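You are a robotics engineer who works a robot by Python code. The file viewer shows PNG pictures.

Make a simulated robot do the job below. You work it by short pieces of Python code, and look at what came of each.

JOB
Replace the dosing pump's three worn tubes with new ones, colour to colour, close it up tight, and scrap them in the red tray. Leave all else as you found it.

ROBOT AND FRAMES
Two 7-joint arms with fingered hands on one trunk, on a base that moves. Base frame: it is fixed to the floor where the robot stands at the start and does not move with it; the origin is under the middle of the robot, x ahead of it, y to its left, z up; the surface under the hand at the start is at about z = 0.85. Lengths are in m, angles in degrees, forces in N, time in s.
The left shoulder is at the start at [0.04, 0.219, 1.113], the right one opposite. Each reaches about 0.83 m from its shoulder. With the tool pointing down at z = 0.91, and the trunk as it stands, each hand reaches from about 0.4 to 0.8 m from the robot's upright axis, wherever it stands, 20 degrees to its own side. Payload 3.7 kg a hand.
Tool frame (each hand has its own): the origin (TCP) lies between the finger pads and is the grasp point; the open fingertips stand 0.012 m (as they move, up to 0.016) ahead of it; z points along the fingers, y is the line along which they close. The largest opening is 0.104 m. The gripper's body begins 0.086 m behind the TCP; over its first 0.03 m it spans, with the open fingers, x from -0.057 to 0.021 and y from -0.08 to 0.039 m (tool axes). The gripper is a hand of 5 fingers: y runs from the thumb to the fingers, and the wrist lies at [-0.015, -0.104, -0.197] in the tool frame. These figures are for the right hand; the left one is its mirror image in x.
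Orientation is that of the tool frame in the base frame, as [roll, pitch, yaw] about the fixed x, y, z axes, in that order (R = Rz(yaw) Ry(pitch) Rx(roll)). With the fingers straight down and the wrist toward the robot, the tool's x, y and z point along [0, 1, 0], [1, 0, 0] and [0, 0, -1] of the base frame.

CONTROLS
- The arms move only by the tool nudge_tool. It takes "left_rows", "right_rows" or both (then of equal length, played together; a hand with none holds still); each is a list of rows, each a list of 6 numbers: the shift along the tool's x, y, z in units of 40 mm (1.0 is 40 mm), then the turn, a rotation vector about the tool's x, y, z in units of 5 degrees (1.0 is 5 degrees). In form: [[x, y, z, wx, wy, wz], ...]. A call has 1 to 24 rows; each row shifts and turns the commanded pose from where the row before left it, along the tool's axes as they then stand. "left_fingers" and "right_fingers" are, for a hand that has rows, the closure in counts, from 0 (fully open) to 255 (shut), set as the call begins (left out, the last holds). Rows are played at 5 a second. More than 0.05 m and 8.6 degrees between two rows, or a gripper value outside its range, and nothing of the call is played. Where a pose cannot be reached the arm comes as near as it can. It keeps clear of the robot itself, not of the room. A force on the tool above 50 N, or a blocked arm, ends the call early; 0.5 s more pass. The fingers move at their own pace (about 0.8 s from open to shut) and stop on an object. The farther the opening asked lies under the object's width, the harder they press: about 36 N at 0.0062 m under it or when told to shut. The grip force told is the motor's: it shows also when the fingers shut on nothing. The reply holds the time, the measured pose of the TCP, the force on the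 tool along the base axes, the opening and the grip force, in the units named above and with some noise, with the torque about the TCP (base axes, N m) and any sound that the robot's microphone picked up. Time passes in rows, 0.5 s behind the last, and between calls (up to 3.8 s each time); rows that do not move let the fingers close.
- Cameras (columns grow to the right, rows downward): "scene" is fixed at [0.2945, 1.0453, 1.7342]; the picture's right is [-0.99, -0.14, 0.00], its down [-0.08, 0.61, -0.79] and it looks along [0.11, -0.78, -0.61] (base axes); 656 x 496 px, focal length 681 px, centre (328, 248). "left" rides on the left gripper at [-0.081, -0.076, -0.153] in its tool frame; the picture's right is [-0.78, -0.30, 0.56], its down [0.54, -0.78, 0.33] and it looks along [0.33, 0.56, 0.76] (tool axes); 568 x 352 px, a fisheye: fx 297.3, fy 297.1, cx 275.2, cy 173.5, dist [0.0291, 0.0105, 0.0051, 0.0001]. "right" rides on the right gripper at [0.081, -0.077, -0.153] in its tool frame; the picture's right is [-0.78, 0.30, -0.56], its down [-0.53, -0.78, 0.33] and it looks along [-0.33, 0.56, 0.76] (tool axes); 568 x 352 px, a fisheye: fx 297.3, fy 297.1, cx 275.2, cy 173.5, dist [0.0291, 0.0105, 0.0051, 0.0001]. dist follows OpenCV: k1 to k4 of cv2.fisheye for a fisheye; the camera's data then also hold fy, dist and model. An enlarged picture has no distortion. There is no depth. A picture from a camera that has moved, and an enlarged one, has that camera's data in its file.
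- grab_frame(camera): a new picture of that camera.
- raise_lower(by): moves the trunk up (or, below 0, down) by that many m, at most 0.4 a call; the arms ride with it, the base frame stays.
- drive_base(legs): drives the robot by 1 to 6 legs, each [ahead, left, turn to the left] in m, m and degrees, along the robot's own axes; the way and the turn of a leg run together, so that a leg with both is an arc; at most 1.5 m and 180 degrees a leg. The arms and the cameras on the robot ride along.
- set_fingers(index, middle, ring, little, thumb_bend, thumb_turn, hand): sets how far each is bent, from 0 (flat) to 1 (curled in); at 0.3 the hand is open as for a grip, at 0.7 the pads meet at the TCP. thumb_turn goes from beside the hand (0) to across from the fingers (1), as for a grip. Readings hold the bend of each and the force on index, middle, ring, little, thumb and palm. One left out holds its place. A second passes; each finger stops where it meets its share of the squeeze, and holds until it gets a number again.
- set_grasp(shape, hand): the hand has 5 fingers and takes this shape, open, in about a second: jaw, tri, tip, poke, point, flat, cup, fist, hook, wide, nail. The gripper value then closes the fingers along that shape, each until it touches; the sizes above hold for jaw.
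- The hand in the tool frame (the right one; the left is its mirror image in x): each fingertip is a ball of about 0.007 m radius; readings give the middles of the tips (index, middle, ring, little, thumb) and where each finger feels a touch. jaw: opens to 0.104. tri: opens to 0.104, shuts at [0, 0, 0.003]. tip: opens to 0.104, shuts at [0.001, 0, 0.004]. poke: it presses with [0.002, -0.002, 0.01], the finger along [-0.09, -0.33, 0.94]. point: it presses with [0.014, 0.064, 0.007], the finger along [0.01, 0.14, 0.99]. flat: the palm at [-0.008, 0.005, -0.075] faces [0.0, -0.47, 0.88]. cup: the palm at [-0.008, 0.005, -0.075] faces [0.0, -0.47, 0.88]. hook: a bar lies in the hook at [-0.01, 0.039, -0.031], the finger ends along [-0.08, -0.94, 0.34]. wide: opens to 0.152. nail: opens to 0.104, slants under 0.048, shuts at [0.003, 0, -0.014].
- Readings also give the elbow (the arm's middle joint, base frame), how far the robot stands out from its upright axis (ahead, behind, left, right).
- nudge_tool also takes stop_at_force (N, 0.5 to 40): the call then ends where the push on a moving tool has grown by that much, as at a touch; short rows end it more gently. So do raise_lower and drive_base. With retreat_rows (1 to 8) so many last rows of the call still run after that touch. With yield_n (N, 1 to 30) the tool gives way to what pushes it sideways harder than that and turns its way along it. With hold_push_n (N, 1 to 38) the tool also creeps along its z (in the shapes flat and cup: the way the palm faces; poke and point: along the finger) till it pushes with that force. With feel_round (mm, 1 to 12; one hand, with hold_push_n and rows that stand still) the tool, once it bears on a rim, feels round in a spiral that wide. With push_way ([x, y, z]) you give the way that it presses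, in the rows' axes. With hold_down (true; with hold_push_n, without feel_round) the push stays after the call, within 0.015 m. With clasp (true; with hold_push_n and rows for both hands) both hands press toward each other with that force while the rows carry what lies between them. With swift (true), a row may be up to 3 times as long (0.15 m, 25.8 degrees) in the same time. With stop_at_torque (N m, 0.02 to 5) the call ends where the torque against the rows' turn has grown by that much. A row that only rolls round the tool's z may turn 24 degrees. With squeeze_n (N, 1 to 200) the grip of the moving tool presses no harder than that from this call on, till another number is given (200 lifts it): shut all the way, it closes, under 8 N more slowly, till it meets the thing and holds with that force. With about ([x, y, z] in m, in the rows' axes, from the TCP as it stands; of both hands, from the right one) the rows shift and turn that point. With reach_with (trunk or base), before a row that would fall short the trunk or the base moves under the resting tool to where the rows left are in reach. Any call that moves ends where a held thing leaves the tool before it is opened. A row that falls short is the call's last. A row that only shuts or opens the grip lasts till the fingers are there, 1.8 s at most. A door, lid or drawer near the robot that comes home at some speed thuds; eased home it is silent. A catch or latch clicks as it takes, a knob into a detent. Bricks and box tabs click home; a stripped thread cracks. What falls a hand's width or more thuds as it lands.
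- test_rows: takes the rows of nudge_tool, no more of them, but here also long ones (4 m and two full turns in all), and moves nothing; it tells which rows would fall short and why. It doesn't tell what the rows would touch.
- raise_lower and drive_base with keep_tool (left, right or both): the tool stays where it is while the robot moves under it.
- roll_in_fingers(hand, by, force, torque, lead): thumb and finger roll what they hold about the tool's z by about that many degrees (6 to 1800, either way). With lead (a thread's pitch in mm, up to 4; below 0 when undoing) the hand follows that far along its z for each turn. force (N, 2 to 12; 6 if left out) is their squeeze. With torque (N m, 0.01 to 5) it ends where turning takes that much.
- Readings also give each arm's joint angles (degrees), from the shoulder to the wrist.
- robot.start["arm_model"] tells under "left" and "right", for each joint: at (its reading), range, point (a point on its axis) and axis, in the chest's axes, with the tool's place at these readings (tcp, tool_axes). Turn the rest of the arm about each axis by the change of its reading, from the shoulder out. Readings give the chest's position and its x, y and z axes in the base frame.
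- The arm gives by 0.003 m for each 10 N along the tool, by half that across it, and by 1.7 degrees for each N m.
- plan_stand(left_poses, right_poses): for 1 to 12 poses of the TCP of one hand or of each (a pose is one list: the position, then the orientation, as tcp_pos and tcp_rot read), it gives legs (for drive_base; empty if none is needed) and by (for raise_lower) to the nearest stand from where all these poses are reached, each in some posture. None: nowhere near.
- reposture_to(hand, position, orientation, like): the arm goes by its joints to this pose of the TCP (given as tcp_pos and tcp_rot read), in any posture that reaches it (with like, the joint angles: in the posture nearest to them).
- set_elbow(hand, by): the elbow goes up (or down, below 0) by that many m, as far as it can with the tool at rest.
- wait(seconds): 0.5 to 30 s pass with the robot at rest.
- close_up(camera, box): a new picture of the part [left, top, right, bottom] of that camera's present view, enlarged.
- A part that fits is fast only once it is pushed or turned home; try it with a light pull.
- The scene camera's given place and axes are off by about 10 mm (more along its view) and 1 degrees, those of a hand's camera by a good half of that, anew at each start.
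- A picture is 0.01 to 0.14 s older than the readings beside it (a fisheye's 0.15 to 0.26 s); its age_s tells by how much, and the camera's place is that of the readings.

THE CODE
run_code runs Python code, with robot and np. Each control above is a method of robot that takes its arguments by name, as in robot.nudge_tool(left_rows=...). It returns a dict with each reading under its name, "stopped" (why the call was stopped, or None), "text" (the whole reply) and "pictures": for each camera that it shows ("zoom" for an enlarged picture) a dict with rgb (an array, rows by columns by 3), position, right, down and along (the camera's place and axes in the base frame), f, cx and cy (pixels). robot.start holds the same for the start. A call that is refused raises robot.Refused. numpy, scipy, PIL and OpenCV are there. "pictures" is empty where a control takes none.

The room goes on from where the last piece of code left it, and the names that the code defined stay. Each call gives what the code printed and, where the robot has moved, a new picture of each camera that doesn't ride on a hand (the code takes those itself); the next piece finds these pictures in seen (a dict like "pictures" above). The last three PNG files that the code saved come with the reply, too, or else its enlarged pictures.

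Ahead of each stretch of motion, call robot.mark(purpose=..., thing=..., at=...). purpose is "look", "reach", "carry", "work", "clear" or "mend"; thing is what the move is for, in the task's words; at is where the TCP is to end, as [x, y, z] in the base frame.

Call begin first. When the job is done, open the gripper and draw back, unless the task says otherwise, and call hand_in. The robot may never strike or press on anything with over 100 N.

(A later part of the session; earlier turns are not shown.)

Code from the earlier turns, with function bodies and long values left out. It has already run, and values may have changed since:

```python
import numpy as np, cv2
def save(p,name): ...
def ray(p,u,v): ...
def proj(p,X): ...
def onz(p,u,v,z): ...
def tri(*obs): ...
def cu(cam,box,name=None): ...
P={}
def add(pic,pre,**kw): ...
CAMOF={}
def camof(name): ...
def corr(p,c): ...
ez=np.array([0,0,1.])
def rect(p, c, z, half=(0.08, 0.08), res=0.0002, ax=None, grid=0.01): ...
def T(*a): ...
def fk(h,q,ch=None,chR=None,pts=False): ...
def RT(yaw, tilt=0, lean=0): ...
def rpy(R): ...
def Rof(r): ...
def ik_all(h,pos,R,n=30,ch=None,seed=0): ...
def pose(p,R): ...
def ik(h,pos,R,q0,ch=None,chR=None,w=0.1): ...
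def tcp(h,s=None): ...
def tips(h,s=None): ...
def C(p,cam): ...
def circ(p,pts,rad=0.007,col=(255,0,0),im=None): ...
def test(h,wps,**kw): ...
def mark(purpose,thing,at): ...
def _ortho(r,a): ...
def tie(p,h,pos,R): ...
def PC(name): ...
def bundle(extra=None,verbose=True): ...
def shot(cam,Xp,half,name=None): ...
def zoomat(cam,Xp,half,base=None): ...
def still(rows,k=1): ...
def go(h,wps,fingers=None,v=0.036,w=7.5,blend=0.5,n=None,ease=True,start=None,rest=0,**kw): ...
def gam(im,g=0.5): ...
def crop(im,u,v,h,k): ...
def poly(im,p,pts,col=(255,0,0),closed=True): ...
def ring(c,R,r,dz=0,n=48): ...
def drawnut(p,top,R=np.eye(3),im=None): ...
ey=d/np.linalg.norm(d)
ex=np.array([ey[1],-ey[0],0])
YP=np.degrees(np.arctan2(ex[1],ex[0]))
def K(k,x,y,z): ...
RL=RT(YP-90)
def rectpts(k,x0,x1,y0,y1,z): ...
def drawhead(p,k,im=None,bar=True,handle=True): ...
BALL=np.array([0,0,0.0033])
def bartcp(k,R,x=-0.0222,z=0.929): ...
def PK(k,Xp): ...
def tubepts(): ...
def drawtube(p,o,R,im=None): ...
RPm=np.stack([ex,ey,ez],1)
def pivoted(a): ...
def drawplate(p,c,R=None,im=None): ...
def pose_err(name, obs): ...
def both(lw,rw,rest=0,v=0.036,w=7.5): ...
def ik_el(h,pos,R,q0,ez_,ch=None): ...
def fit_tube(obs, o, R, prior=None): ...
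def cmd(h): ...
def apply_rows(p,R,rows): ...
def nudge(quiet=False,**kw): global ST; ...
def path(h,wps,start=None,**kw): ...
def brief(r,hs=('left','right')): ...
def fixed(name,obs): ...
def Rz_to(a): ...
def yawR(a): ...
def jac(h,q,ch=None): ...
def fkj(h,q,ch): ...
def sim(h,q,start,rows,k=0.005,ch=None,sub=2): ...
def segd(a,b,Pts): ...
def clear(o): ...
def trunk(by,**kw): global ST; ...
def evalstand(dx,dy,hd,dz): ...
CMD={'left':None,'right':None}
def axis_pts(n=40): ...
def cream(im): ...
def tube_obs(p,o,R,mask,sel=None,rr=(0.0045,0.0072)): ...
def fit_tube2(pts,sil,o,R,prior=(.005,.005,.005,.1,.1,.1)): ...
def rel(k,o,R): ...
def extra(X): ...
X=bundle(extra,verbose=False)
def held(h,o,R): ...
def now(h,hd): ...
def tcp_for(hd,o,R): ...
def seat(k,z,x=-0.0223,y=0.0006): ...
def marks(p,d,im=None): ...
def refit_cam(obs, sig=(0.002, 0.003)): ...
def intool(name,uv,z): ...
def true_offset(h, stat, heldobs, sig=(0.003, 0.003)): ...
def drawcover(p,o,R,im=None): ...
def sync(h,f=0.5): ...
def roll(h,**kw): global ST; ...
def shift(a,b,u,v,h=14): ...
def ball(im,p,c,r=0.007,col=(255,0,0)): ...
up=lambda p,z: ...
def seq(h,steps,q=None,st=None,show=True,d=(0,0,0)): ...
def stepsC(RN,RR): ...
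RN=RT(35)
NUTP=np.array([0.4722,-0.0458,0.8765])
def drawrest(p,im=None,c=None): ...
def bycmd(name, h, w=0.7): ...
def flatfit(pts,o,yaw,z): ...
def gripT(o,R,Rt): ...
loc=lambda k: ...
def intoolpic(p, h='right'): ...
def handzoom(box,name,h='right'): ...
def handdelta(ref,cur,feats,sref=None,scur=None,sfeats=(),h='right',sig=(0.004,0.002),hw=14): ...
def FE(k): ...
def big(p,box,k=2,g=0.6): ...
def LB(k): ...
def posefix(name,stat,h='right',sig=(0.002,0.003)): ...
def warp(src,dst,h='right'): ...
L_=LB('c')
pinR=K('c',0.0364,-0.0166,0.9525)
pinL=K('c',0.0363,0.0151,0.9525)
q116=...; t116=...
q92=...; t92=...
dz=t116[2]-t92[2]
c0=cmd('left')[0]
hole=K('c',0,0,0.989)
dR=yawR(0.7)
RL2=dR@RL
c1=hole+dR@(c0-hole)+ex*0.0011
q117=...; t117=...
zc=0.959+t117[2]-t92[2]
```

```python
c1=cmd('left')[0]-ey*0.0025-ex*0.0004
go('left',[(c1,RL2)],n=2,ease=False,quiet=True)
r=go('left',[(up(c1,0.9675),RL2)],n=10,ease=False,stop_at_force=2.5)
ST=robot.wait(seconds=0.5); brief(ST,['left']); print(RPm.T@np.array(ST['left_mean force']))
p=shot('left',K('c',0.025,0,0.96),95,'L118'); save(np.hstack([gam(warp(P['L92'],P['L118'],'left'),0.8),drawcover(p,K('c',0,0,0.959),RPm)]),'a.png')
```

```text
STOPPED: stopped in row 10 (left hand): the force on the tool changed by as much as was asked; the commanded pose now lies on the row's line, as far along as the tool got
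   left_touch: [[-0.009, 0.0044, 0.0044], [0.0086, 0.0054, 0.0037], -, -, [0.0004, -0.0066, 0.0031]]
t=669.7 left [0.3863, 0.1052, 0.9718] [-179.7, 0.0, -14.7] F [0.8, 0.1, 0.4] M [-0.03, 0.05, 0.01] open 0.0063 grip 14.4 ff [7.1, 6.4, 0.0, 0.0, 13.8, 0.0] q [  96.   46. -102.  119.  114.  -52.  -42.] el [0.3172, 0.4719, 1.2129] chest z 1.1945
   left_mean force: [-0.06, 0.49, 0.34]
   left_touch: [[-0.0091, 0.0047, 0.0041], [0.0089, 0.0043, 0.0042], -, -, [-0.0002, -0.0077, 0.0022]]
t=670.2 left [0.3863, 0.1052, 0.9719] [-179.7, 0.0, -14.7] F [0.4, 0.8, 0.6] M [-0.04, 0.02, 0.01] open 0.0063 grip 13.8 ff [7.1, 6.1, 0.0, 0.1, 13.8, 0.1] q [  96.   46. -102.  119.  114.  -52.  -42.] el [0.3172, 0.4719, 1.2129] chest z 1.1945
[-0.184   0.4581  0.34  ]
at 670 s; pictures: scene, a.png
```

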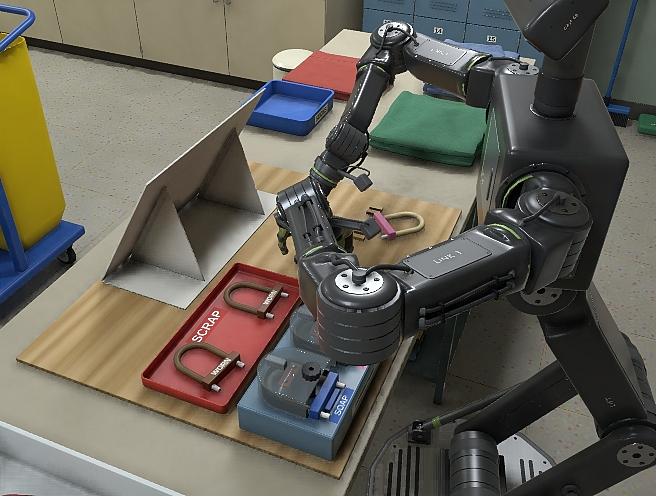

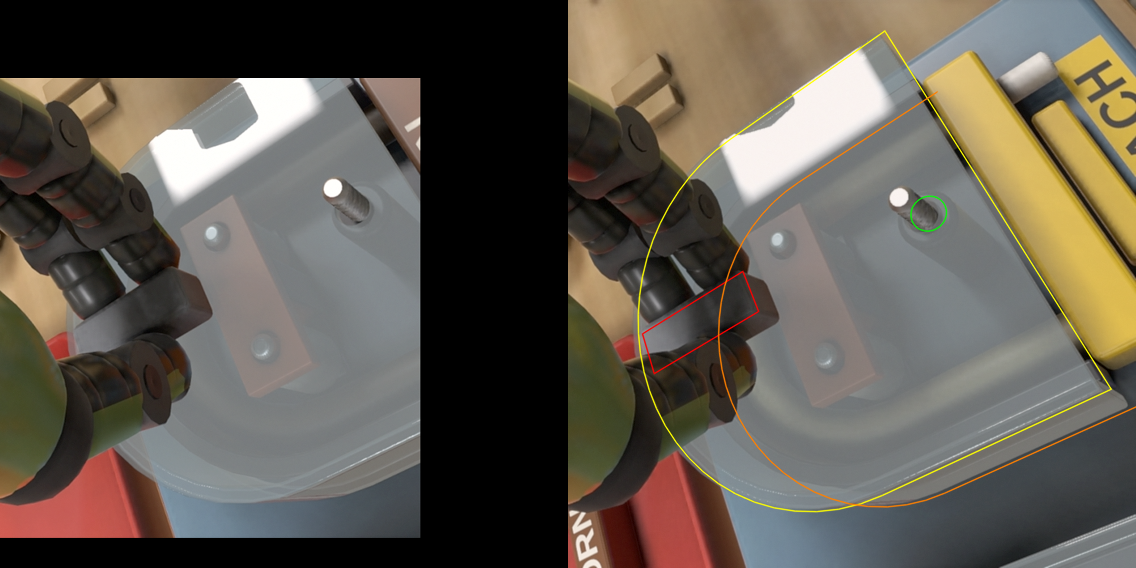

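```python
sc=C(seen['scene'],'scene')
def losgap(Pn,T_):
    a=np.array(sc['position']); g=[]
    for i,j,rad in ((1,3,0.06),(3,5,0.055)):
        pts=Pn[i]+np.linspace(0,1,30)[:,None]*(Pn[j]-Pn[i]); d=(T_-a)/np.linalg.norm(T_-a); e=pts-a; e=e-np.outer(e@d,d); g.append(np.linalg.norm(e,axis=1).min()-rad)
    return min(g)
CMD['left']=(tcp('left')[0],RL2); cl=cmd('left')[0]
BB=K('b',-0.0229,0.0,0.9307); RBL=RT(YP-90,20); BBL=BB-RBL@BALL
for LW,hd in (([0.46,0.47,1.03],-105),([0.46,0.52,1.0],-90),([0.45,0.54,1.0],-80),([0.43,0.56,1.0],-70),([0.47,0.50,0.99],-85)):
    LW=np.array(LW); Rw=RT(hd,0)
    w1=[(up(cl,1.03),RL),(K('a',0.07,0,1.04),RT(-100)),(LW,Rw)]
    o=sim('left',ST['left_joint angles'],cmd('left'),path('left',w1))
    print(LW,hd,np.round(o[-1][0]),'gap',[round(losgap(o[-1][1],K('b',x_,y_,0.93)),3) for x_,y_ in ((0.04,0),(0.04,0.04),(-0.03,0.04))])
    Rw2=RT(hd,20)
    seq('left',[('wait',w1),('bar b',[(K('a',0.0,0,1.04),RT(-100,12)),(up(BBL,1.01),RBL),(BBL,RBL)]),('hold',[(up(BBL,1.015),RBL),(K('a',0.0,0,1.03),RT(-100,20)),(LW,Rw2)]),('tray',[(K('a',0.15,-0.03,1.0),RBL),(K('a',0.165,-0.118,0.95),RBL),(K('a',0.165,-0.118,0.88),RBL)])],d=np.zeros(3))
```

```text
[0.46 0.47 1.03] -105 [  95.   71.  -91.   71.  127. -102.  -99.] gap [np.float64(-0.024), np.float64(-0.041), np.float64(-0.048)]
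wait       n=15 q [  95.   71.  -91.   71.  127. -102.  -99.] err 0.0 margin 13 clear 0.169 elbow [0.21 0.55 1.21]
bar b      n=12 q [ 80.  86. -97. 138. 103. -44. -72.] err 0.0 margin 5 clear 0.123 elbow [0.12 0.57 1.19]
hold       n=12 q [  88.   83.  -83.   84.  130.  -87. -110.] err 0.0 margin 4 clear 0.137 elbow [0.14 0.57 1.2 ]
tray       n=13 q [ 73.  53. -90.  98. 108. -46. -80.] err 0.0 margin 30 clear 0.064 elbow [0.28 0.49 1.14]
[0.46 0.52 1.  ] -90 [ 92.  75. -92.  65. 127. -96. -98.] gap [np.float64(0.016), np.float64(0.001), np.float64(-0.014)]
wait       n=16 q [ 92.  75. -92.  65. 127. -96. -98.] err 0.0 margin 19 clear 0.169 elbow [0.19 0.55 1.2 ]
bar b      n=13 q [ 79.  87. -97. 139. 102. -44. -72.] err 0.0 margin 4 clear 0.125 elbow [0.12 0.57 1.19]
hold       n=13 q [  85.   89.  -86.   82.  130.  -78. -108.] err 0.0 margin 4 clear 0.139 elbow [0.11 0.57 1.2 ]
tray       n=14 q [ 73.  54. -90. 100. 108. -46. -79.] err 0.0 margin 34 clear 0.063 elbow [0.28 0.5  1.14]
[0.45 0.54 1.  ] -80 [ 92.  80. -92.  68. 127. -92. -92.] gap [np.float64(0.032), np.float64(0.017), np.float64(0.001)]
wait       n=17 q [ 92.  80. -92.  68. 127. -92. -92.] err 0.0 margin 23 clear 0.169 elbow [0.16 0.56 1.2 ]
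bar b      n=14 q [ 79.  88. -97. 139. 102. -44. -72.] err 0.0 margin 3 clear 0.126 elbow [0.12 0.57 1.19]
hold       n=14 q [  85.   94.  -86.   86.  129.  -72. -102.] err 0.0 margin 3 clear 0.139 elbow [0.08 0.57 1.2 ]
tray       n=15 q [ 72.  55. -90. 102. 107. -45. -78.] err 0.0 margin 35 clear 0.062 elbow [0.28 0.5  1.14]
[0.43 0.56 1.  ] -70 [ 92.  87. -92.  72. 127. -87. -85.] gap [np.float64(0.049), np.float64(0.035), np.float64(0.019)]
wait       n=17 q [ 92.  87. -92.  72. 127. -87. -85.] err 0.0 margin 25 clear 0.170 elbow [0.12 0.57 1.2 ]
bar b      n=14 q [ 79.  88. -97. 140. 102. -44. -72.] err 0.0 margin 3 clear 0.128 elbow [0.12 0.57 1.19]
hold       n=14 q [ 86. 101. -88.  91. 127. -67. -95.] err 0.0 margin 2 clear 0.141 elbow [0.04 0.57 1.2 ]
tray       n=16 q [ 73.  55. -91. 103. 106. -45. -77.] err 0.0 margin 37 clear 0.061 elbow [0.27 0.5  1.14]
[0.47 0.5  0.99] -85 [ 91.  76. -92.  70. 128. -89. -91.] gap [np.float64(0.014), np.float64(-0.002), np.float64(-0.016)]
wait       n=16 q [ 91.  76. -92.  70. 128. -89. -91.] err 0.0 margin 25 clear 0.169 elbow [0.18 0.56 1.2 ]
bar b      n=13 q [ 79.  87. -97. 139. 102. -44. -72.] err 0.0 margin 4 clear 0.126 elbow [0.12 0.57 1.19]
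hold       n=13 q [  84.   90.  -87.   88.  129.  -70. -102.] err 0.0 margin 3 clear 0.139 elbow [0.11 0.57 1.2 ]
tray       n=14 q [ 73.  54. -90. 101. 107. -46. -79.] err 0.0 margin 36 clear 0.062 elbow [0.28 0.5  1.14]
at 670 s; pictures: none, as the robot has not moved
```

```python
q=shot('right',NUTP,70,'R119'); save(drawnut(q,up(NUTP,0.878)),'b.png')
w=dict(P['R119']); w['rgb']=warp(P['R116'],P['R119'])
print(shift(w,P['R119'],300,252,20),tcp('right')[0],cmd('right')[0])
qc=C(tie(P['R119'],'right',*[cmd('right')[0],tcp('right')[1]]),'right')
print(proj(q,up(NUTP,0.878)),proj(qc,up(NUTP,0.878)))
s=PC('S110'); 
s=PC('S102'); save(drawnut(s,up(NUTP,0.878)),'a.png')
```

```text
(array([-0.7816,  7.256 ], dtype=float32), 0.99) [ 0.4737 -0.047   0.9026] [ 0.4722 -0.0458  0.903 ]
[[307.094  260.1608]] [[315.0286 262.5895]]
at 670 s; pictures: b.png, a.png
```

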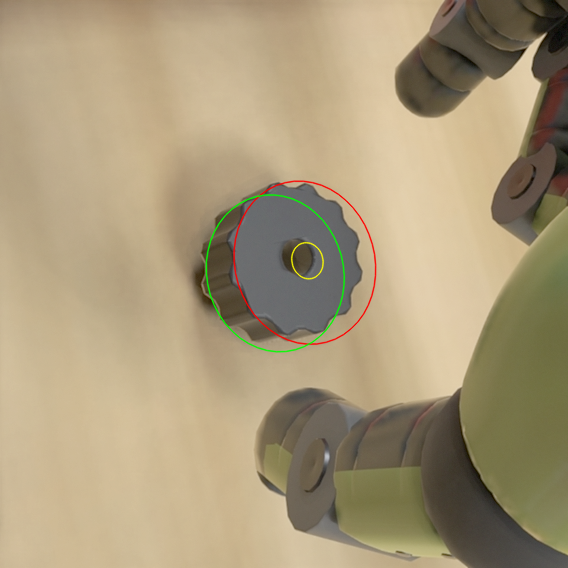

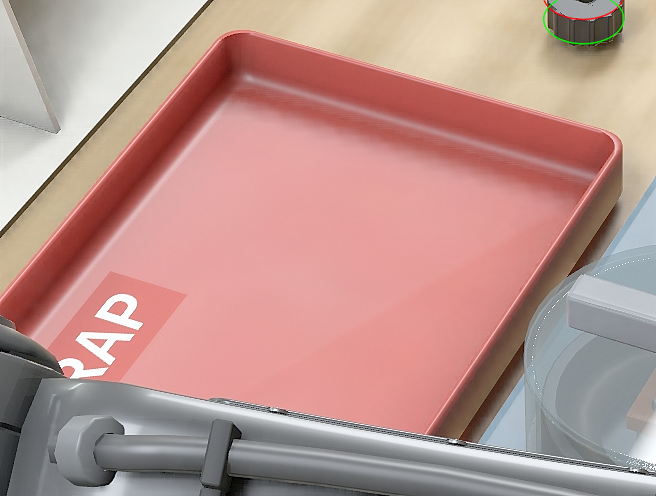

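```python
for n,(u,v) in (('R88',(337,254)),('R90',(328,260))):
    q=intoolpic(P[n]); print(n,[np.round(onz(q,u,v,z)*1000,1) for z in (-0.0024,-0.001)])
q=intoolpic(P['R119']); print([np.round(onz(q,298,257,z)*1000,1) for z in (0.024,0.026,0.028)])
# size check: outline width
s=PC('S110r'); 
g=robot.grab_frame(camera='scene')['pictures']['scene']
save(big(P['R119'],(180,160,400,360),4),'a.png')
```

```text
R88 [array([ 2.2, -1.7, -2.4]), array([ 1.5, -1. , -1. ])]
R90 [array([ 1.4, -0.8, -2.4]), array([ 0.7, -0.1, -1. ])]
[array([ 4. , -1.3, 24. ]), array([ 3.1, -0.4, 26. ]), array([ 2.3,  0.4, 28. ])]
at 670 s; pictures: a.png
```

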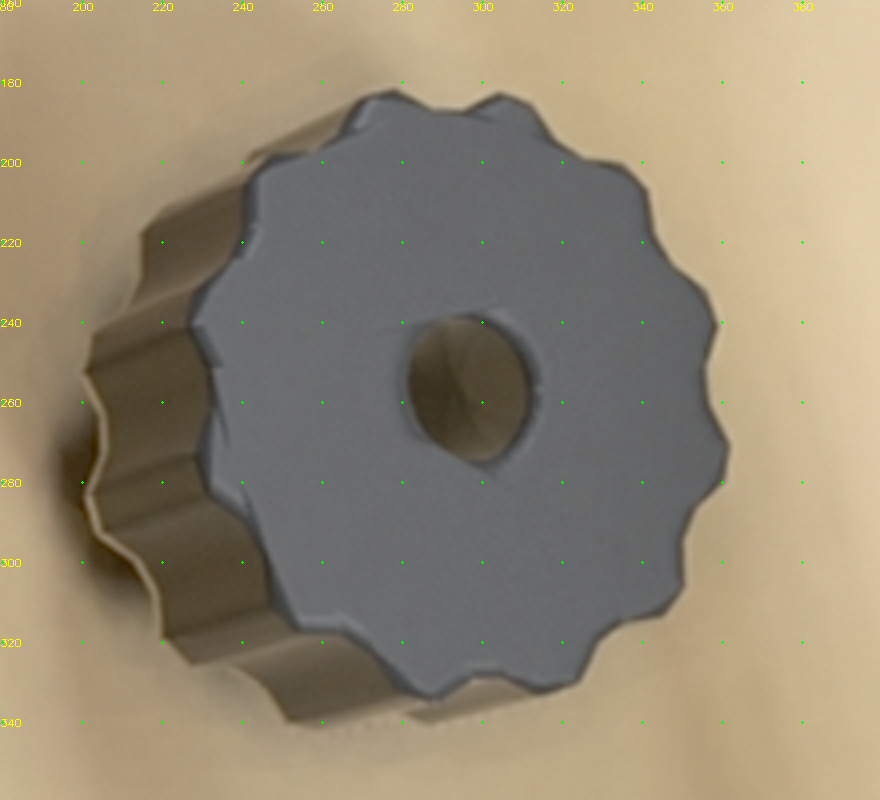

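```python
pr=cmd('right')[0]; G=up(pr,0.8745)+RN[:,0]*0.0024
mark('reach','bleach cover nut on the board',G)
lr=[[0]*6]*2+path('left',[(up(cl,1.015),RL)],n=5)
rr=path('right',[(up(G,0.89),RN),(G,RN)],n=5,blend=0.2)
r=nudge(left_rows=still(lr,1),right_rows=still(rr,3),left_fingers=150)
q=shot('right',G,60,'R120'); tp=tips('right'); save(circ(q,[tp[0],tp[4]],col=(0,255,255),im=drawnut(q,tcp('right')[0]+ez*0.0015)),'b.png')
p=shot('left',K('c',0.025,0,0.96),95,'L120'); save(drawcover(p,K('c',0,0,0.959),RPm),'a.png')
```

```text
t=671.9 left [0.3855, 0.1051, 1.0155] [-179.8, 0.0, -15.2] F [0.4, -1.0, -0.9] M [0.03, -0.01, -0.01] open 0.0428 grip 0.1 ff [0.0, 0.0, 0.1, 0.0, 0.0, 0.1] q [ 99.  47. -97. 119. 118. -57. -41.] el [0.3135, 0.4735, 1.2288] chest z 1.1945
t=671.9 right [0.4722, -0.0459, 0.8752] [179.7, -0.1, 125.2] F [0.2, 0.4, 0.7] M [0.02, -0.01, -0.04] open 0.0541 grip 0.0 ff [0.0, 0.0, 0.0, 0.0, 0.0, 0.0] q [  86.   43. -111.  121. -140.   49. -116.] el [0.3296, -0.3876, 1.1721] chest z 1.1945
   meas-cmd mm [-0.8 -0.1  0.5] deg [ 0.2 -0.1 -0.3]
   meas-cmd mm [ 1.4 -2.1  0.7] deg [ 0.3 -0.2  0.2]
at 672 s; pictures: scene, b.png, a.png
```

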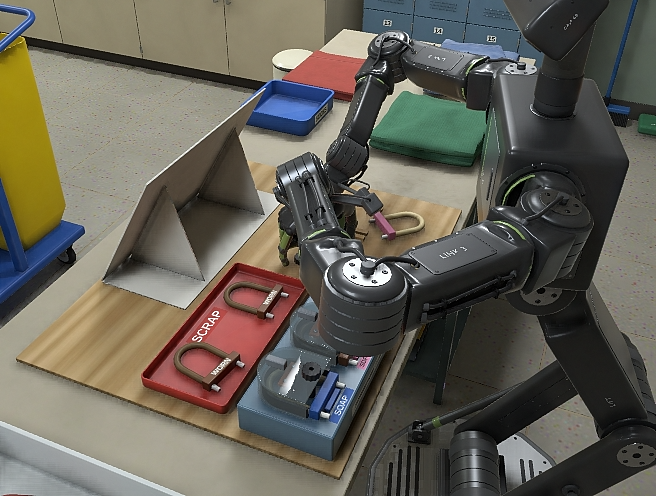

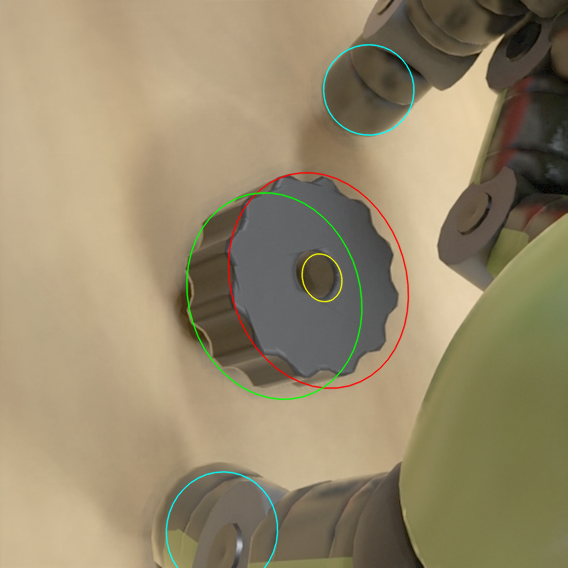

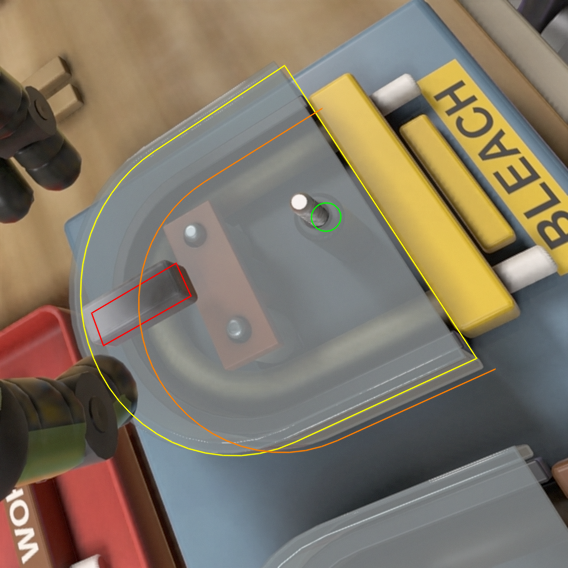

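```python
LW=np.array([0.45,0.54,1.0]); RW=RT(-80); RC=RT(45)
NH=K('c',0,0.0002,0.9925)
mark('carry','bleach cover nut onto its stud',NH)
G=cmd('right')[0]
lr=path('left',[(K('b',0.065,0.0,1.04),RL),(K('a',0.07,0,1.04),RT(-98)),(LW,RW)],n=17)
rr=[[0]*6]*6+path('right',[(up(G,0.945),RN),(np.r_[0.5*(G+NH)[:2],1.015],RT(40)),(up(NH,1.018),RC),(NH,RC)],n=14,blend=0.4)
r=nudge(left_rows=still(lr,24-len(lr)),right_rows=still(rr,24-len(rr)),right_fingers=255,squeeze_n=7.5)
ST=robot.set_grasp(shape='tip',hand='left'); brief(ST)
q=shot('right',K('c',0,0,0.985),65,'R121'); s=shot('scene',K('c',0,0,0.98),24,'S121')
save(big(P['R121'],(60,100,460,480),2),'a.png'); save(big(P['S121'],(120,40,540,440),2),'b.png')
```

```text
left_mean force: [0.13, -0.08, 0.06]
   right_mean force: [-0.03, 0.03, -0.3]
   right_touch: [[0.0008, 0.0117, 0.0042], -, -, -, [-0.0005, -0.0159, 0.0026]]
t=677.6 left [0.4505, 0.539, 1.002] [-179.7, -0.1, 9.8] F [0.0, 0.1, 0.4] M [-0.01, -0.01, -0.03] open 0.0428 grip 0.0 ff [0.1, 0.0, 0.1, 0.0, 0.0, 0.0] q [ 94.  79. -94.  68. 127. -91. -92.] el [0.1623, 0.5636, 1.2012] chest z 1.1976
t=677.6 right [0.3337, 0.1195, 0.9929] [179.8, -0.5, 135.1] F [0.6, -1.2, 0.3] M [-0.02, -0.01, -0.03] open 0.0199 grip 7.4 ff [7.3, 0.0, 0.0, 0.0, 7.5, 0.0] q [ 101.   11. -100.  133. -126.   70.  -94.] el [0.3944, -0.2305, 1.2534] chest z 1.1976
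   meas-cmd mm [ 0.5 -1.   2. ] deg [ 0.3 -0.  -0.2]
   meas-cmd mm [ 1.5 -2.3  0.4] deg [0.5 0.2 0.1]
   right_touch: [[0.0012, 0.0131, 0.004], -, -, -, [-0.0001, -0.0157, 0.0035]]
t=678.5 left [0.4504, 0.5394, 1.0023] [-179.7, -0.1, 9.8] F [0.2, 0.0, -0.1] M [-0.03, -0.01, -0.04] open 0.0916 grip 0.0 ff [0.0, 0.0, 0.1, 0.1, 0.0, 0.1] q [ 94.  79. -94.  68. 127. -91. -92.] el [0.1623, 0.5636, 1.2012] chest z 1.1976
t=678.5 right [0.3337, 0.1196, 0.993] [179.8, -0.5, 135.1] F [0.1, 0.4, -0.5] M [0.04, -0.01, 0.01] open 0.0199 grip 6.8 ff [7.4, 0.0, 0.0, 0.0, 7.3, 0.1] q [ 101.   11. -100.  133. -125.   70.  -94.] el [0.3958, -0.2275, 1.2546] chest z 1.1976
at 679 s; pictures: scene, a.png, b.png
```

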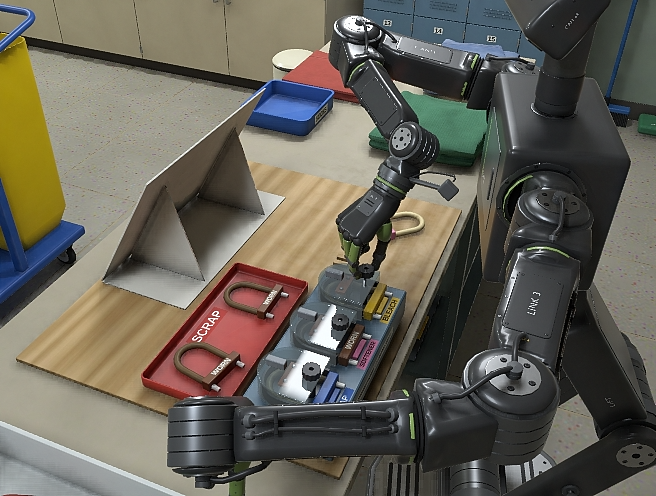

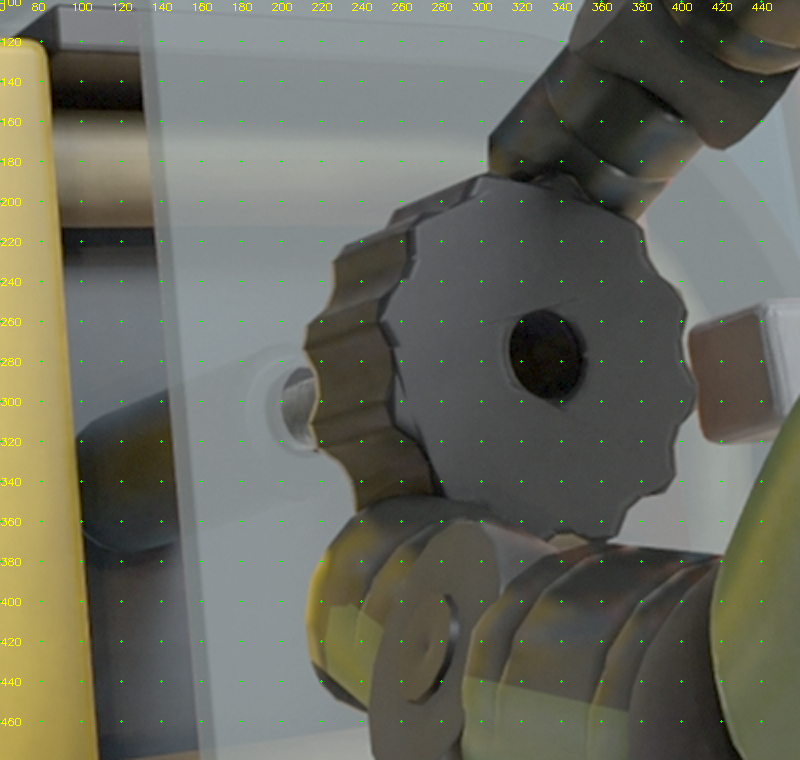

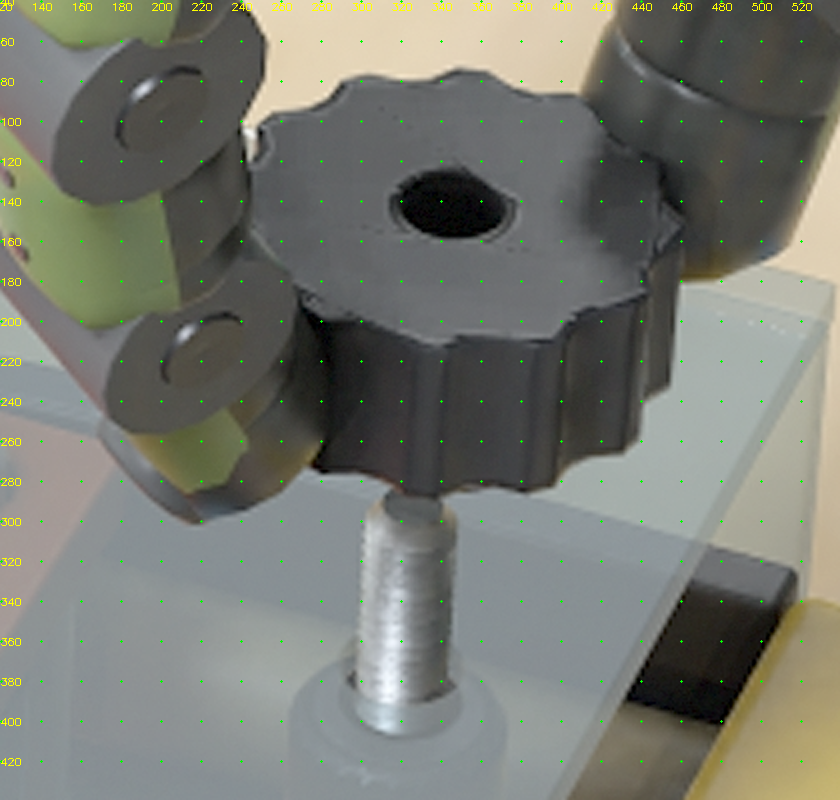

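```python
s=PC('S121'); print('stud',PK('c',onz(s,326,293,0.973)))
q121,t121=posefix('R121',[('R121',K('c',0.0002,0.0,0.958),214,303)],sig=(0.0015,0.001))
h,e=tri((q121,332,277),(s,346,142)); print(PK('c',h),e)
for z in (0.993,0.994,0.995,0.996): print(z,PK('c',onz(q121,332,277,z)),PK('c',onz(s,346,142,z)))
print(PK('c',cmd('right')[0]),PK('c',tcp('right')[0]))
q=intoolpic(P['R121']); print([np.round(onz(q,332,277,z)*1000,1) for z in (-0.0024,-0.001,0)])
save(drawnut(s,h),'a.png')
```

```text
stud [  0.1   0.6 973. ]
R121 true-read [0.1 0.5 0.2] [ 0. -0. -0.] res [ 0. -0.] true TCP [  2.2  -1.  993.2]
[ -0.1  -2.7 995.2] [6.270592378447954e-05, 6.2705923784616e-05]
0.993 [  1.4  -2.3 993. ] [  0.6  -5.2 993. ]
0.994 [  0.7  -2.5 994. ] [  0.2  -4.  994. ]
0.995 [  0.1  -2.6 995. ] [ -0.1  -2.8 995. ]
0.996 [ -0.6  -2.8 996. ] [ -0.5  -1.6 996. ]
[ -0.    0.2 992.5] [  2.1  -1.5 993. ]
[array([ 1.3, -2.8, -2.4]), array([ 0.6, -2.1, -1. ]), array([ 0.1, -1.6,  0. ])]
at 679 s; pictures: a.png
```

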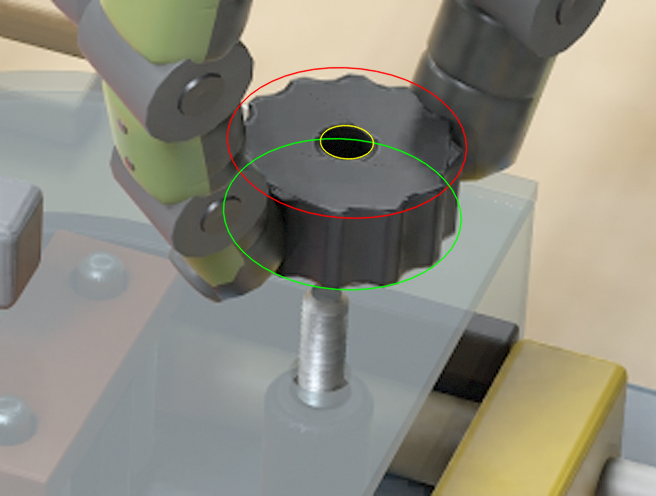

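```python
c1=cmd('right')[0]+ex*0.0002+ey*0.0029
go('right',[(c1-ez*0.001,RC)],n=2,ease=False,quiet=True)
r=go('right',[(c1-ez*0.019,RC)],n=9,ease=False,stop_at_force=2.0)
ST=robot.wait(seconds=0.5); brief(ST,['right']); print(RPm.T@np.array(ST['right_mean force']))
q=shot('right',K('c',0,0,0.975),60,'R122'); s=shot('scene',K('c',0,0,0.975),24,'S122')
save(drawnut(s,K('c',0,0.0003,0.9764)),'b.png'); save(gam(q['rgb'],0.6),'a.png')
```

```text
STOPPED: stopped in row 9 (right hand): the force on the tool changed by as much as was asked; the commanded pose now lies on the row's line, as far along as the tool got
   right_touch: [[0.0015, 0.0111, 0.004], -, -, -, [-0.0003, -0.017, 0.0027]]
t=683.6 right [0.3345, 0.12, 0.9773] [179.7, -0.3, 135.2] F [0.1, -1.5, 0.4] M [-0.06, 0.04, 0.03] open 0.0198 grip 7.4 ff [7.3, 0.0, 0.0, 0.0, 7.9, 0.0] q [  99.   11. -102.  132. -128.   70.  -93.] el [0.3985, -0.2227, 1.2422] chest z 1.1976
   right_mean force: [0.37, -1.54, 0.39]
   right_touch: [[-0.0012, 0.0114, 0.0039], -, -, -, [-0.0003, -0.0168, 0.0035]]
t=684.1 right [0.334, 0.1203, 0.977] [179.8, -0.3, 135.3] F [0.9, -1.5, -0.5] M [0.01, -0.01, 0.0] open 0.0226 grip 7.8 ff [7.2, 0.0, 0.0, 0.1, 7.4, 0.1] q [  99.   10. -102.  132. -129.   70.  -93.] el [0.3956, -0.2217, 1.2419] chest z 1.1976
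[ 0.7537 -1.393   0.39  ]
at 684 s; pictures: scene, b.png, a.png
```

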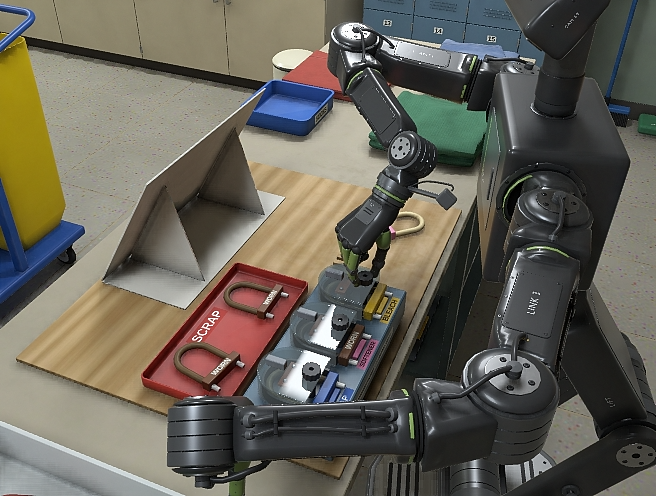

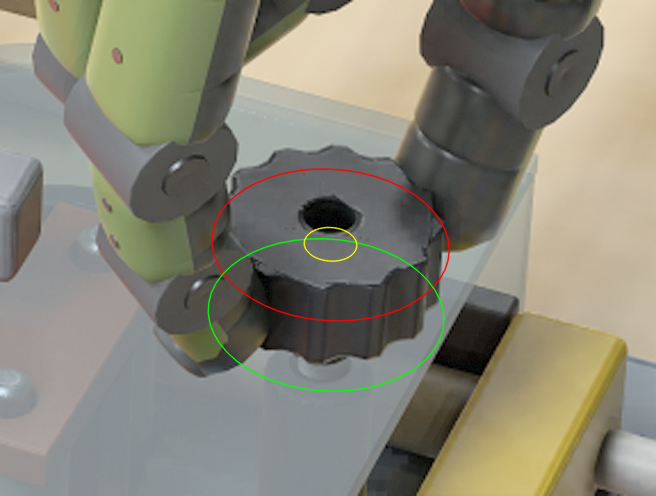

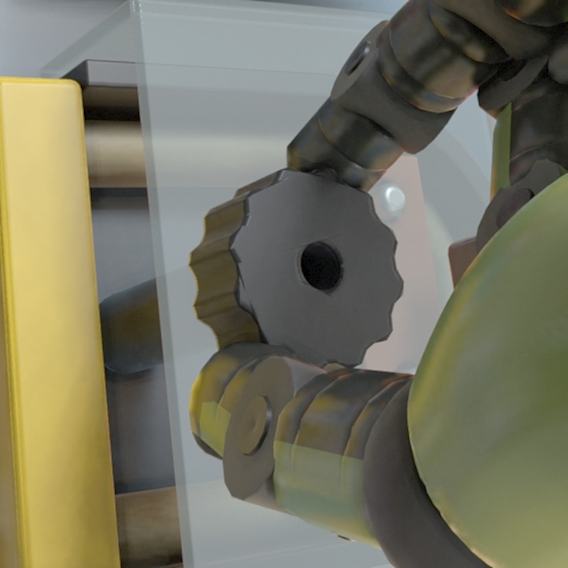

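```python
mark('work','bleach cover nut: screw tight',K('c',0,0,0.973))
r=nudge(right_rows=[[0,-0.035,0,0,0,0]]+[[0]*6],quiet=True); brief(r,['right'])
r=roll('right',by=1800,lead=1.0,force=8)
q=shot('right',K('c',0,0,0.975),60,'R123'); s=shot('scene',K('c',0,0,0.972),28,'S123')
save(np.hstack([drawnut(PC('S85'),K('c',0,0,0.9764)),drawnut(s,K('c',0,0,0.9764))]),'b.png'); save(gam(q['rgb'],0.6),'a.png')
```

```text
right_touch: [[0.0005, 0.0122, 0.0036], -, -, -, [-0.0001, -0.0163, 0.0019]]
t=684.9 right [0.3337, 0.1226, 0.977] [179.7, -0.3, 135.4] F [1.7, -0.9, -1.1] M [0.02, -0.03, 0.01] open 0.023 grip 7.2 ff [8.0, 0.0, 0.0, 0.0, 6.4, 0.1] q [  99.   10. -102.  132. -129.   70.  -93.] el [0.3956, -0.2217, 1.2419] chest z 1.1976
STOPPED: it turns too hard, or the strokes slip, at about 0.43 N m
   right_mean force: [0.26, 0.01, 1.89]
   right_touch: [[0.0038, 0.0301, 0.0126], -, -, -, -]
>> fingers rolled: 1253.0
>> strokes: 32
t=780.7 right [0.3326, 0.1217, 0.9697] [178.7, -0.3, 114.1] F [-0.8, 0.9, 2.0] M [0.04, -0.05, -0.01] open 0.0388 grip 0.1 ff [2.3, 0.0, 0.0, 0.1, 0.0, 0.0] q [  95.    2. -100.  131. -130.   90.  -72.] el [0.4029, -0.1767, 1.2176] chest z 1.1976
at 781 s; pictures: scene, b.png, a.png
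```

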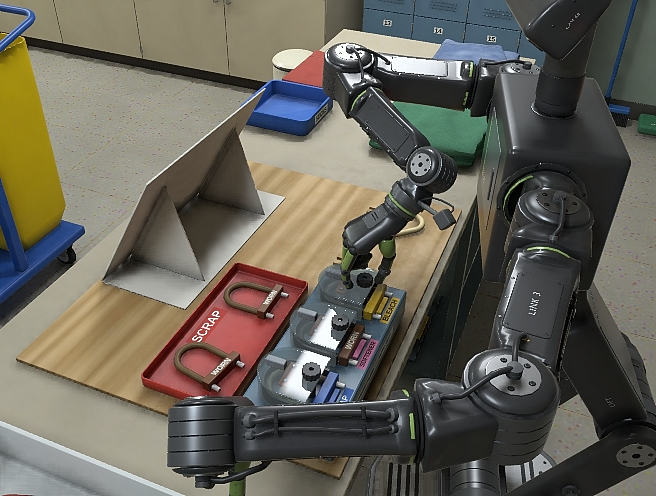

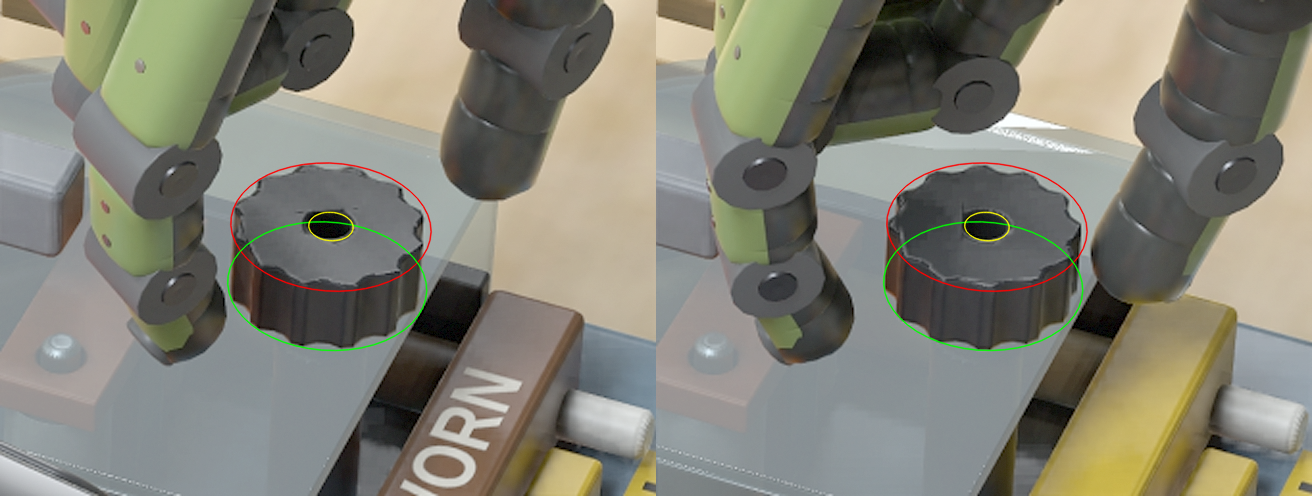

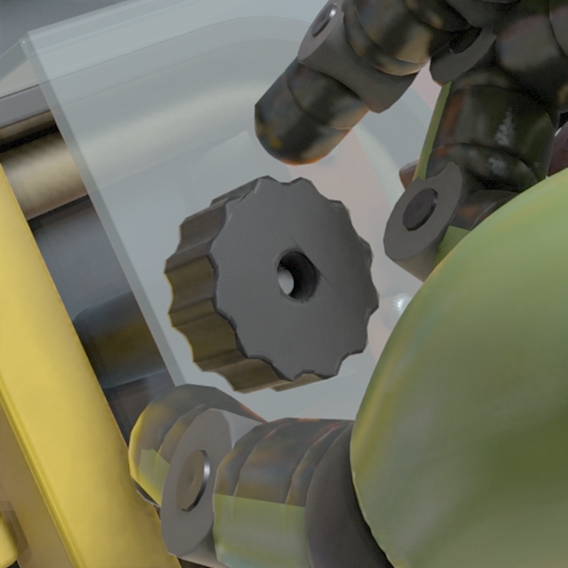

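```python
s=shot('scene',K('b',0.015,0,0.95),42,'S124'); im=drawhead(s,'b'); drawnut(s,K('b',0,0,0.9764),im=im); save(im,'a.png')
s0=PC('S_soft'); print(s0['f'],s['f'],s0['cx'],s0['cy'],s['cx'],s['cy'])
def swarp(a,b):
    H,W=b['rgb'].shape[:2]; u,v=np.meshgrid(np.arange(W),np.arange(H)); k=a['f']/b['f']
    return cv2.remap(a['rgb'],((u-b['cx'])*k+a['cx']).astype(np.float32),((v-b['cy'])*k+a['cy']).astype(np.float32),cv2.INTER_CUBIC)
w=dict(s); w['rgb']=swarp(s0,s)
for nm,Xp in (('knob',X['b_knob']),('lNR',X['b_lNR']),('lNL',X['b_lNL']),('bNR',X['b_bNR']),('bNL',X['b_bNL']),('hNR',X['b_hNR']),('hFL',X['b_hFL']),('pinL',X['b_pinL'])):
    u,v=np.round(proj(s,Xp)[0]).astype(int)
    try:
        d,m=shift(w,s,u,v,14); print(nm,np.round(d,1),m,np.round(RPm.T@(onz(s,u+d[0],v+d[1],Xp[2])-onz(s,u,v,Xp[2]))*1000,1))
    except Exception as e: print(nm,'-')
save(np.hstack([w['rgb'],s['rgb']]),'b.png')
```

```text
4063.5 5280.7 286.3 -250.0 297.0 -379.8
knob [-3.5 -0.2] 0.94 [0.7 0.2 0. ]
lNR -
lNL -
bNR [-3.4  0.4] 0.71 [0.6 0.4 0. ]
bNL [-5  0] 0.93 [0.9 0.4 0. ]
hNR [-9.1 -1.2] 0.96 [1.9 0.4 0. ]
hFL [-9.  -1.1] 0.81 [1.9 0.4 0. ]
pinL [-4. -1.] 0.97 [ 0.9  0.1 -0. ]
at 783 s; pictures: a.png, b.png
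```

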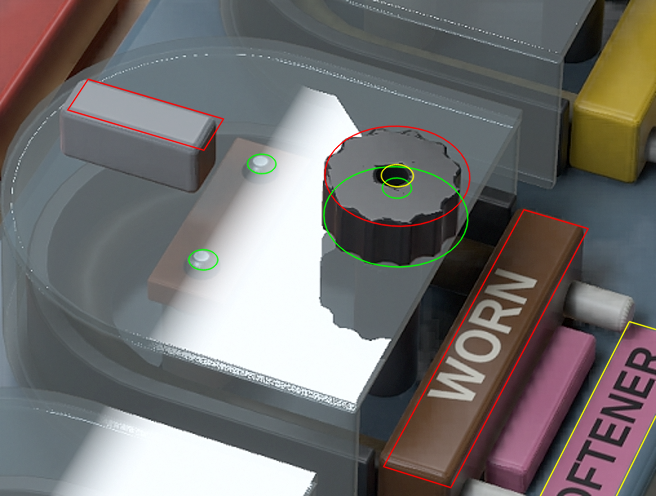

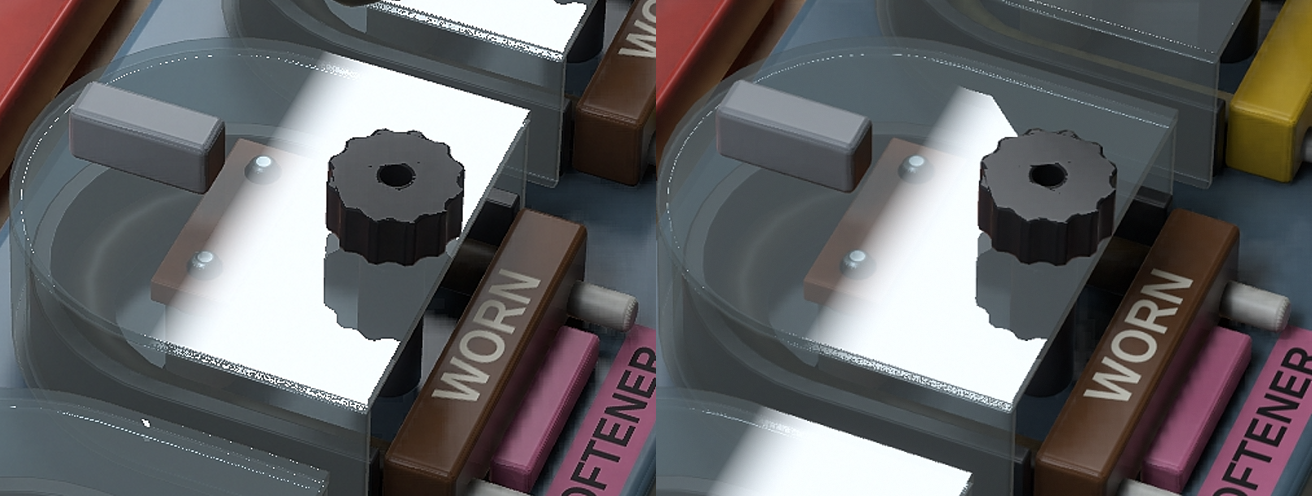

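```python
for k in X:
    if k.startswith('b_'): X[k]=X[k]+ex*0.0008+ey*0.0002
    if k.startswith('a_'): X[k]=X[k]+ex*0.0013+ey*0.0002
NB=K('b',0,0,0.9742); c0,R0_=tcp('right'); CMD['right']=(c0-ez*0.0005,R0_)
mark('reach','softener cover nut',NB)
wps=[(up(c0,1.008),RT(26)),(up(NB,1.008),RC),(NB,RC)]
rr=path('right',wps,blend=0.3,v=0.028)
o=sim('right',ST['right_joint angles'],cmd('right'),rr); print(len(rr),np.round(o[-1][0]),max(x[2] for x in o))
r=nudge(right_rows=still(rr,5),right_fingers=138)
tp=tips('right')
p=shot('right',K('b',0,0,0.972),55,'R125'); save(circ(p,[tp[0],tp[4]],col=(0,255,255),im=drawnut(p,K('b',0,0,0.9764))),'a.png')
s=shot('scene',K('b',0,0,0.972),28,'S125'); save(circ(s,[tp[0],tp[4]],col=(0,255,255),im=drawnut(s,K('b',0,0,0.9764))),'b.png')
```

```text
9 [  94.   -7.  -98.  108. -125.   70. -101.] 2.9548637319144536e-11
   right_mean force: [0.06, -0.29, -0.08]
t=785.7 right [0.3612, 0.2329, 0.9749] [-179.8, -0.1, 134.9] F [-0.3, 0.0, 0.7] M [-0.04, 0.02, -0.02] open 0.0478 grip 0.1 ff [0.1, 0.0, 0.0, 0.1, 0.1, 0.0] q [  92.   -6.  -94.  108. -125.   74. -104.] el [0.3963, -0.1291, 1.1961] chest z 1.1878
   meas-cmd mm [-1.1  1.2  0.7] deg [-0.1  0.2 -0.1]
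at 786 s; pictures: scene, a.png, b.png
```

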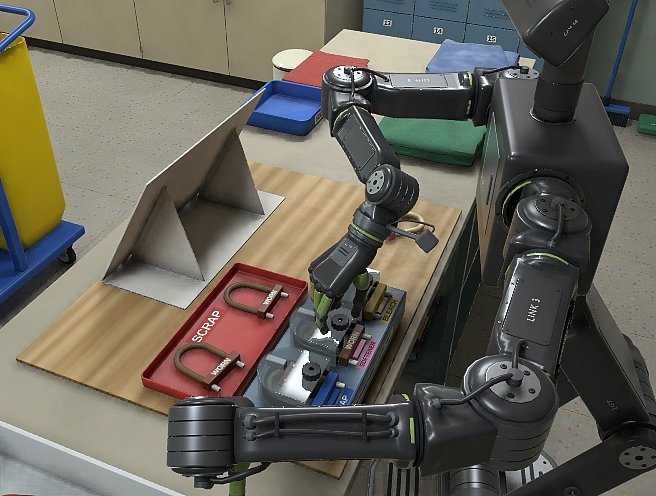

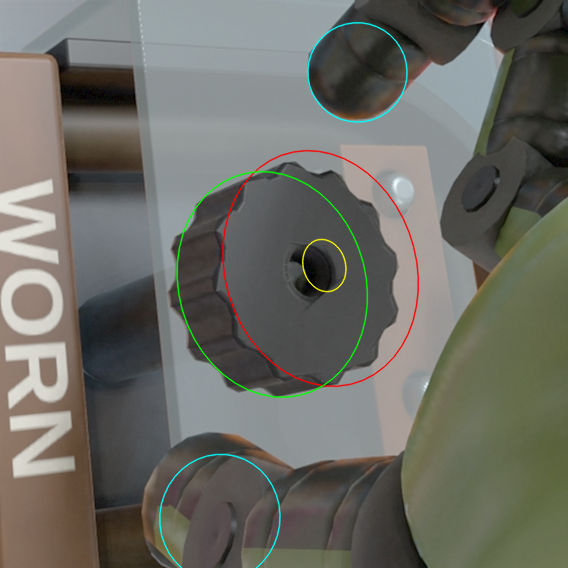

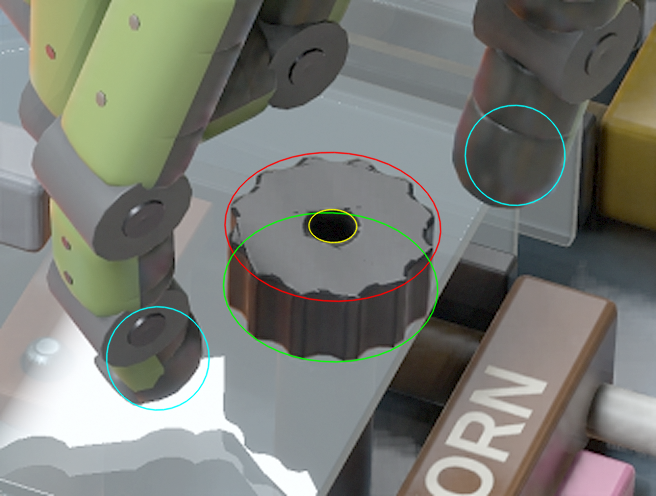

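```python
CMD['right']=(cmd('right')[0]+ez*0.0012+ey*0.0007,RC)
r=nudge(right_rows=still(path('right',[(NB,RC)],n=1,ease=False),4),right_fingers=255,squeeze_n=22)
mark('work','softener cover nut: unscrew',NB)
r=nudge(right_rows=[[0,0,0,0,0,-0.4]]*8,stop_at_torque=0.1)
```

```text
right_mean force: [0.07, 0.39, -0.11]
   right_touch: [[-0.001, 0.0138, 0.0039], -, -, -, [-0.0003, -0.0147, 0.0032]]
t=789.5 right [0.3628, 0.2307, 0.973] [-179.9, -0.1, 134.9] F [0.2, 1.7, -0.6] M [-0.01, 0.02, -0.04] open 0.0241 grip 19.8 ff [9.6, 0.0, 0.0, 0.1, 9.1, 0.0] q [  90.   -6.  -93.  108. -127.   76. -105.] el [0.3978, -0.1304, 1.1841] chest z 1.1881
   meas-cmd mm [ 0.5 -1.  -1.2] deg [ 0.   0.1 -0.1]
   right_touch: [[-0.0019, 0.0136, 0.0043], -, -, -, [0.0022, -0.0147, 0.0034]]
t=791.4 right [0.3617, 0.2307, 0.9737] [-179.8, -0.2, 150.9] F [-1.0, 1.4, 2.0] M [0.0, 0.02, 0.0] open 0.0211 grip 21.5 ff [20.0, 0.0, 0.1, 0.1, 19.1, 0.1] q [  90.   -2.  -93.  107. -121.   64. -124.] el [0.4012, -0.1521, 1.1843] chest z 1.1882
   meas-cmd mm [-0.6 -1.  -0.5] deg [-0.1  0.3 -0.1]
at 791 s; pictures: scene
```

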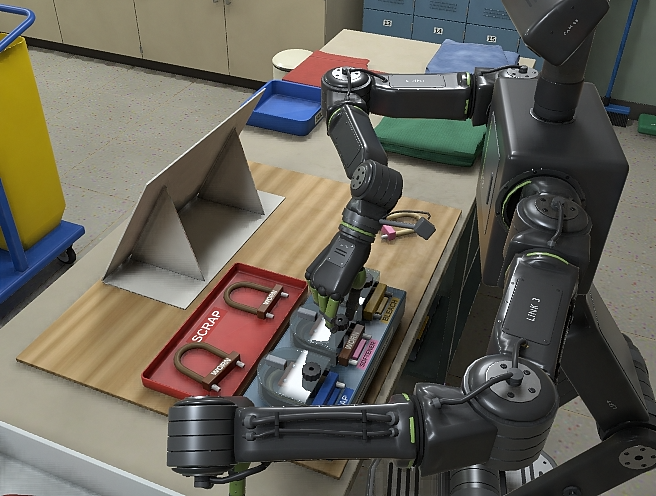

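```python
r=roll('right',by=-1800,lead=-1.0,force=6)
s1=shot('scene',K('b',0,0,0.976),28,'S126'); save(drawnut(s1,K('b',0,0,0.9764)),'a.png')
p=shot('right',K('b',0,0,0.976),55,'R126'); save(drawnut(p,K('b',0,0,0.9764)),'b.png')
```

```text
right_mean force: [-0.17, 0.17, -0.56]
>> fingers rolled: -360.0
>> strokes: 6
t=858.1 right [0.363, 0.2312, 0.9758] [-179.1, -0.3, 161.6] F [-0.4, -0.2, -1.2] M [0.03, 0.02, 0.02] open 0.0328 grip 0.0 ff [0.1, 0.1, 0.1, 0.0, 0.0, 0.0] q [  98.   -1.  -99.  105. -110.   50. -135.] el [0.4028, -0.1572, 1.2317] chest z 1.1882
at 858 s; pictures: scene, a.png, b.png
```

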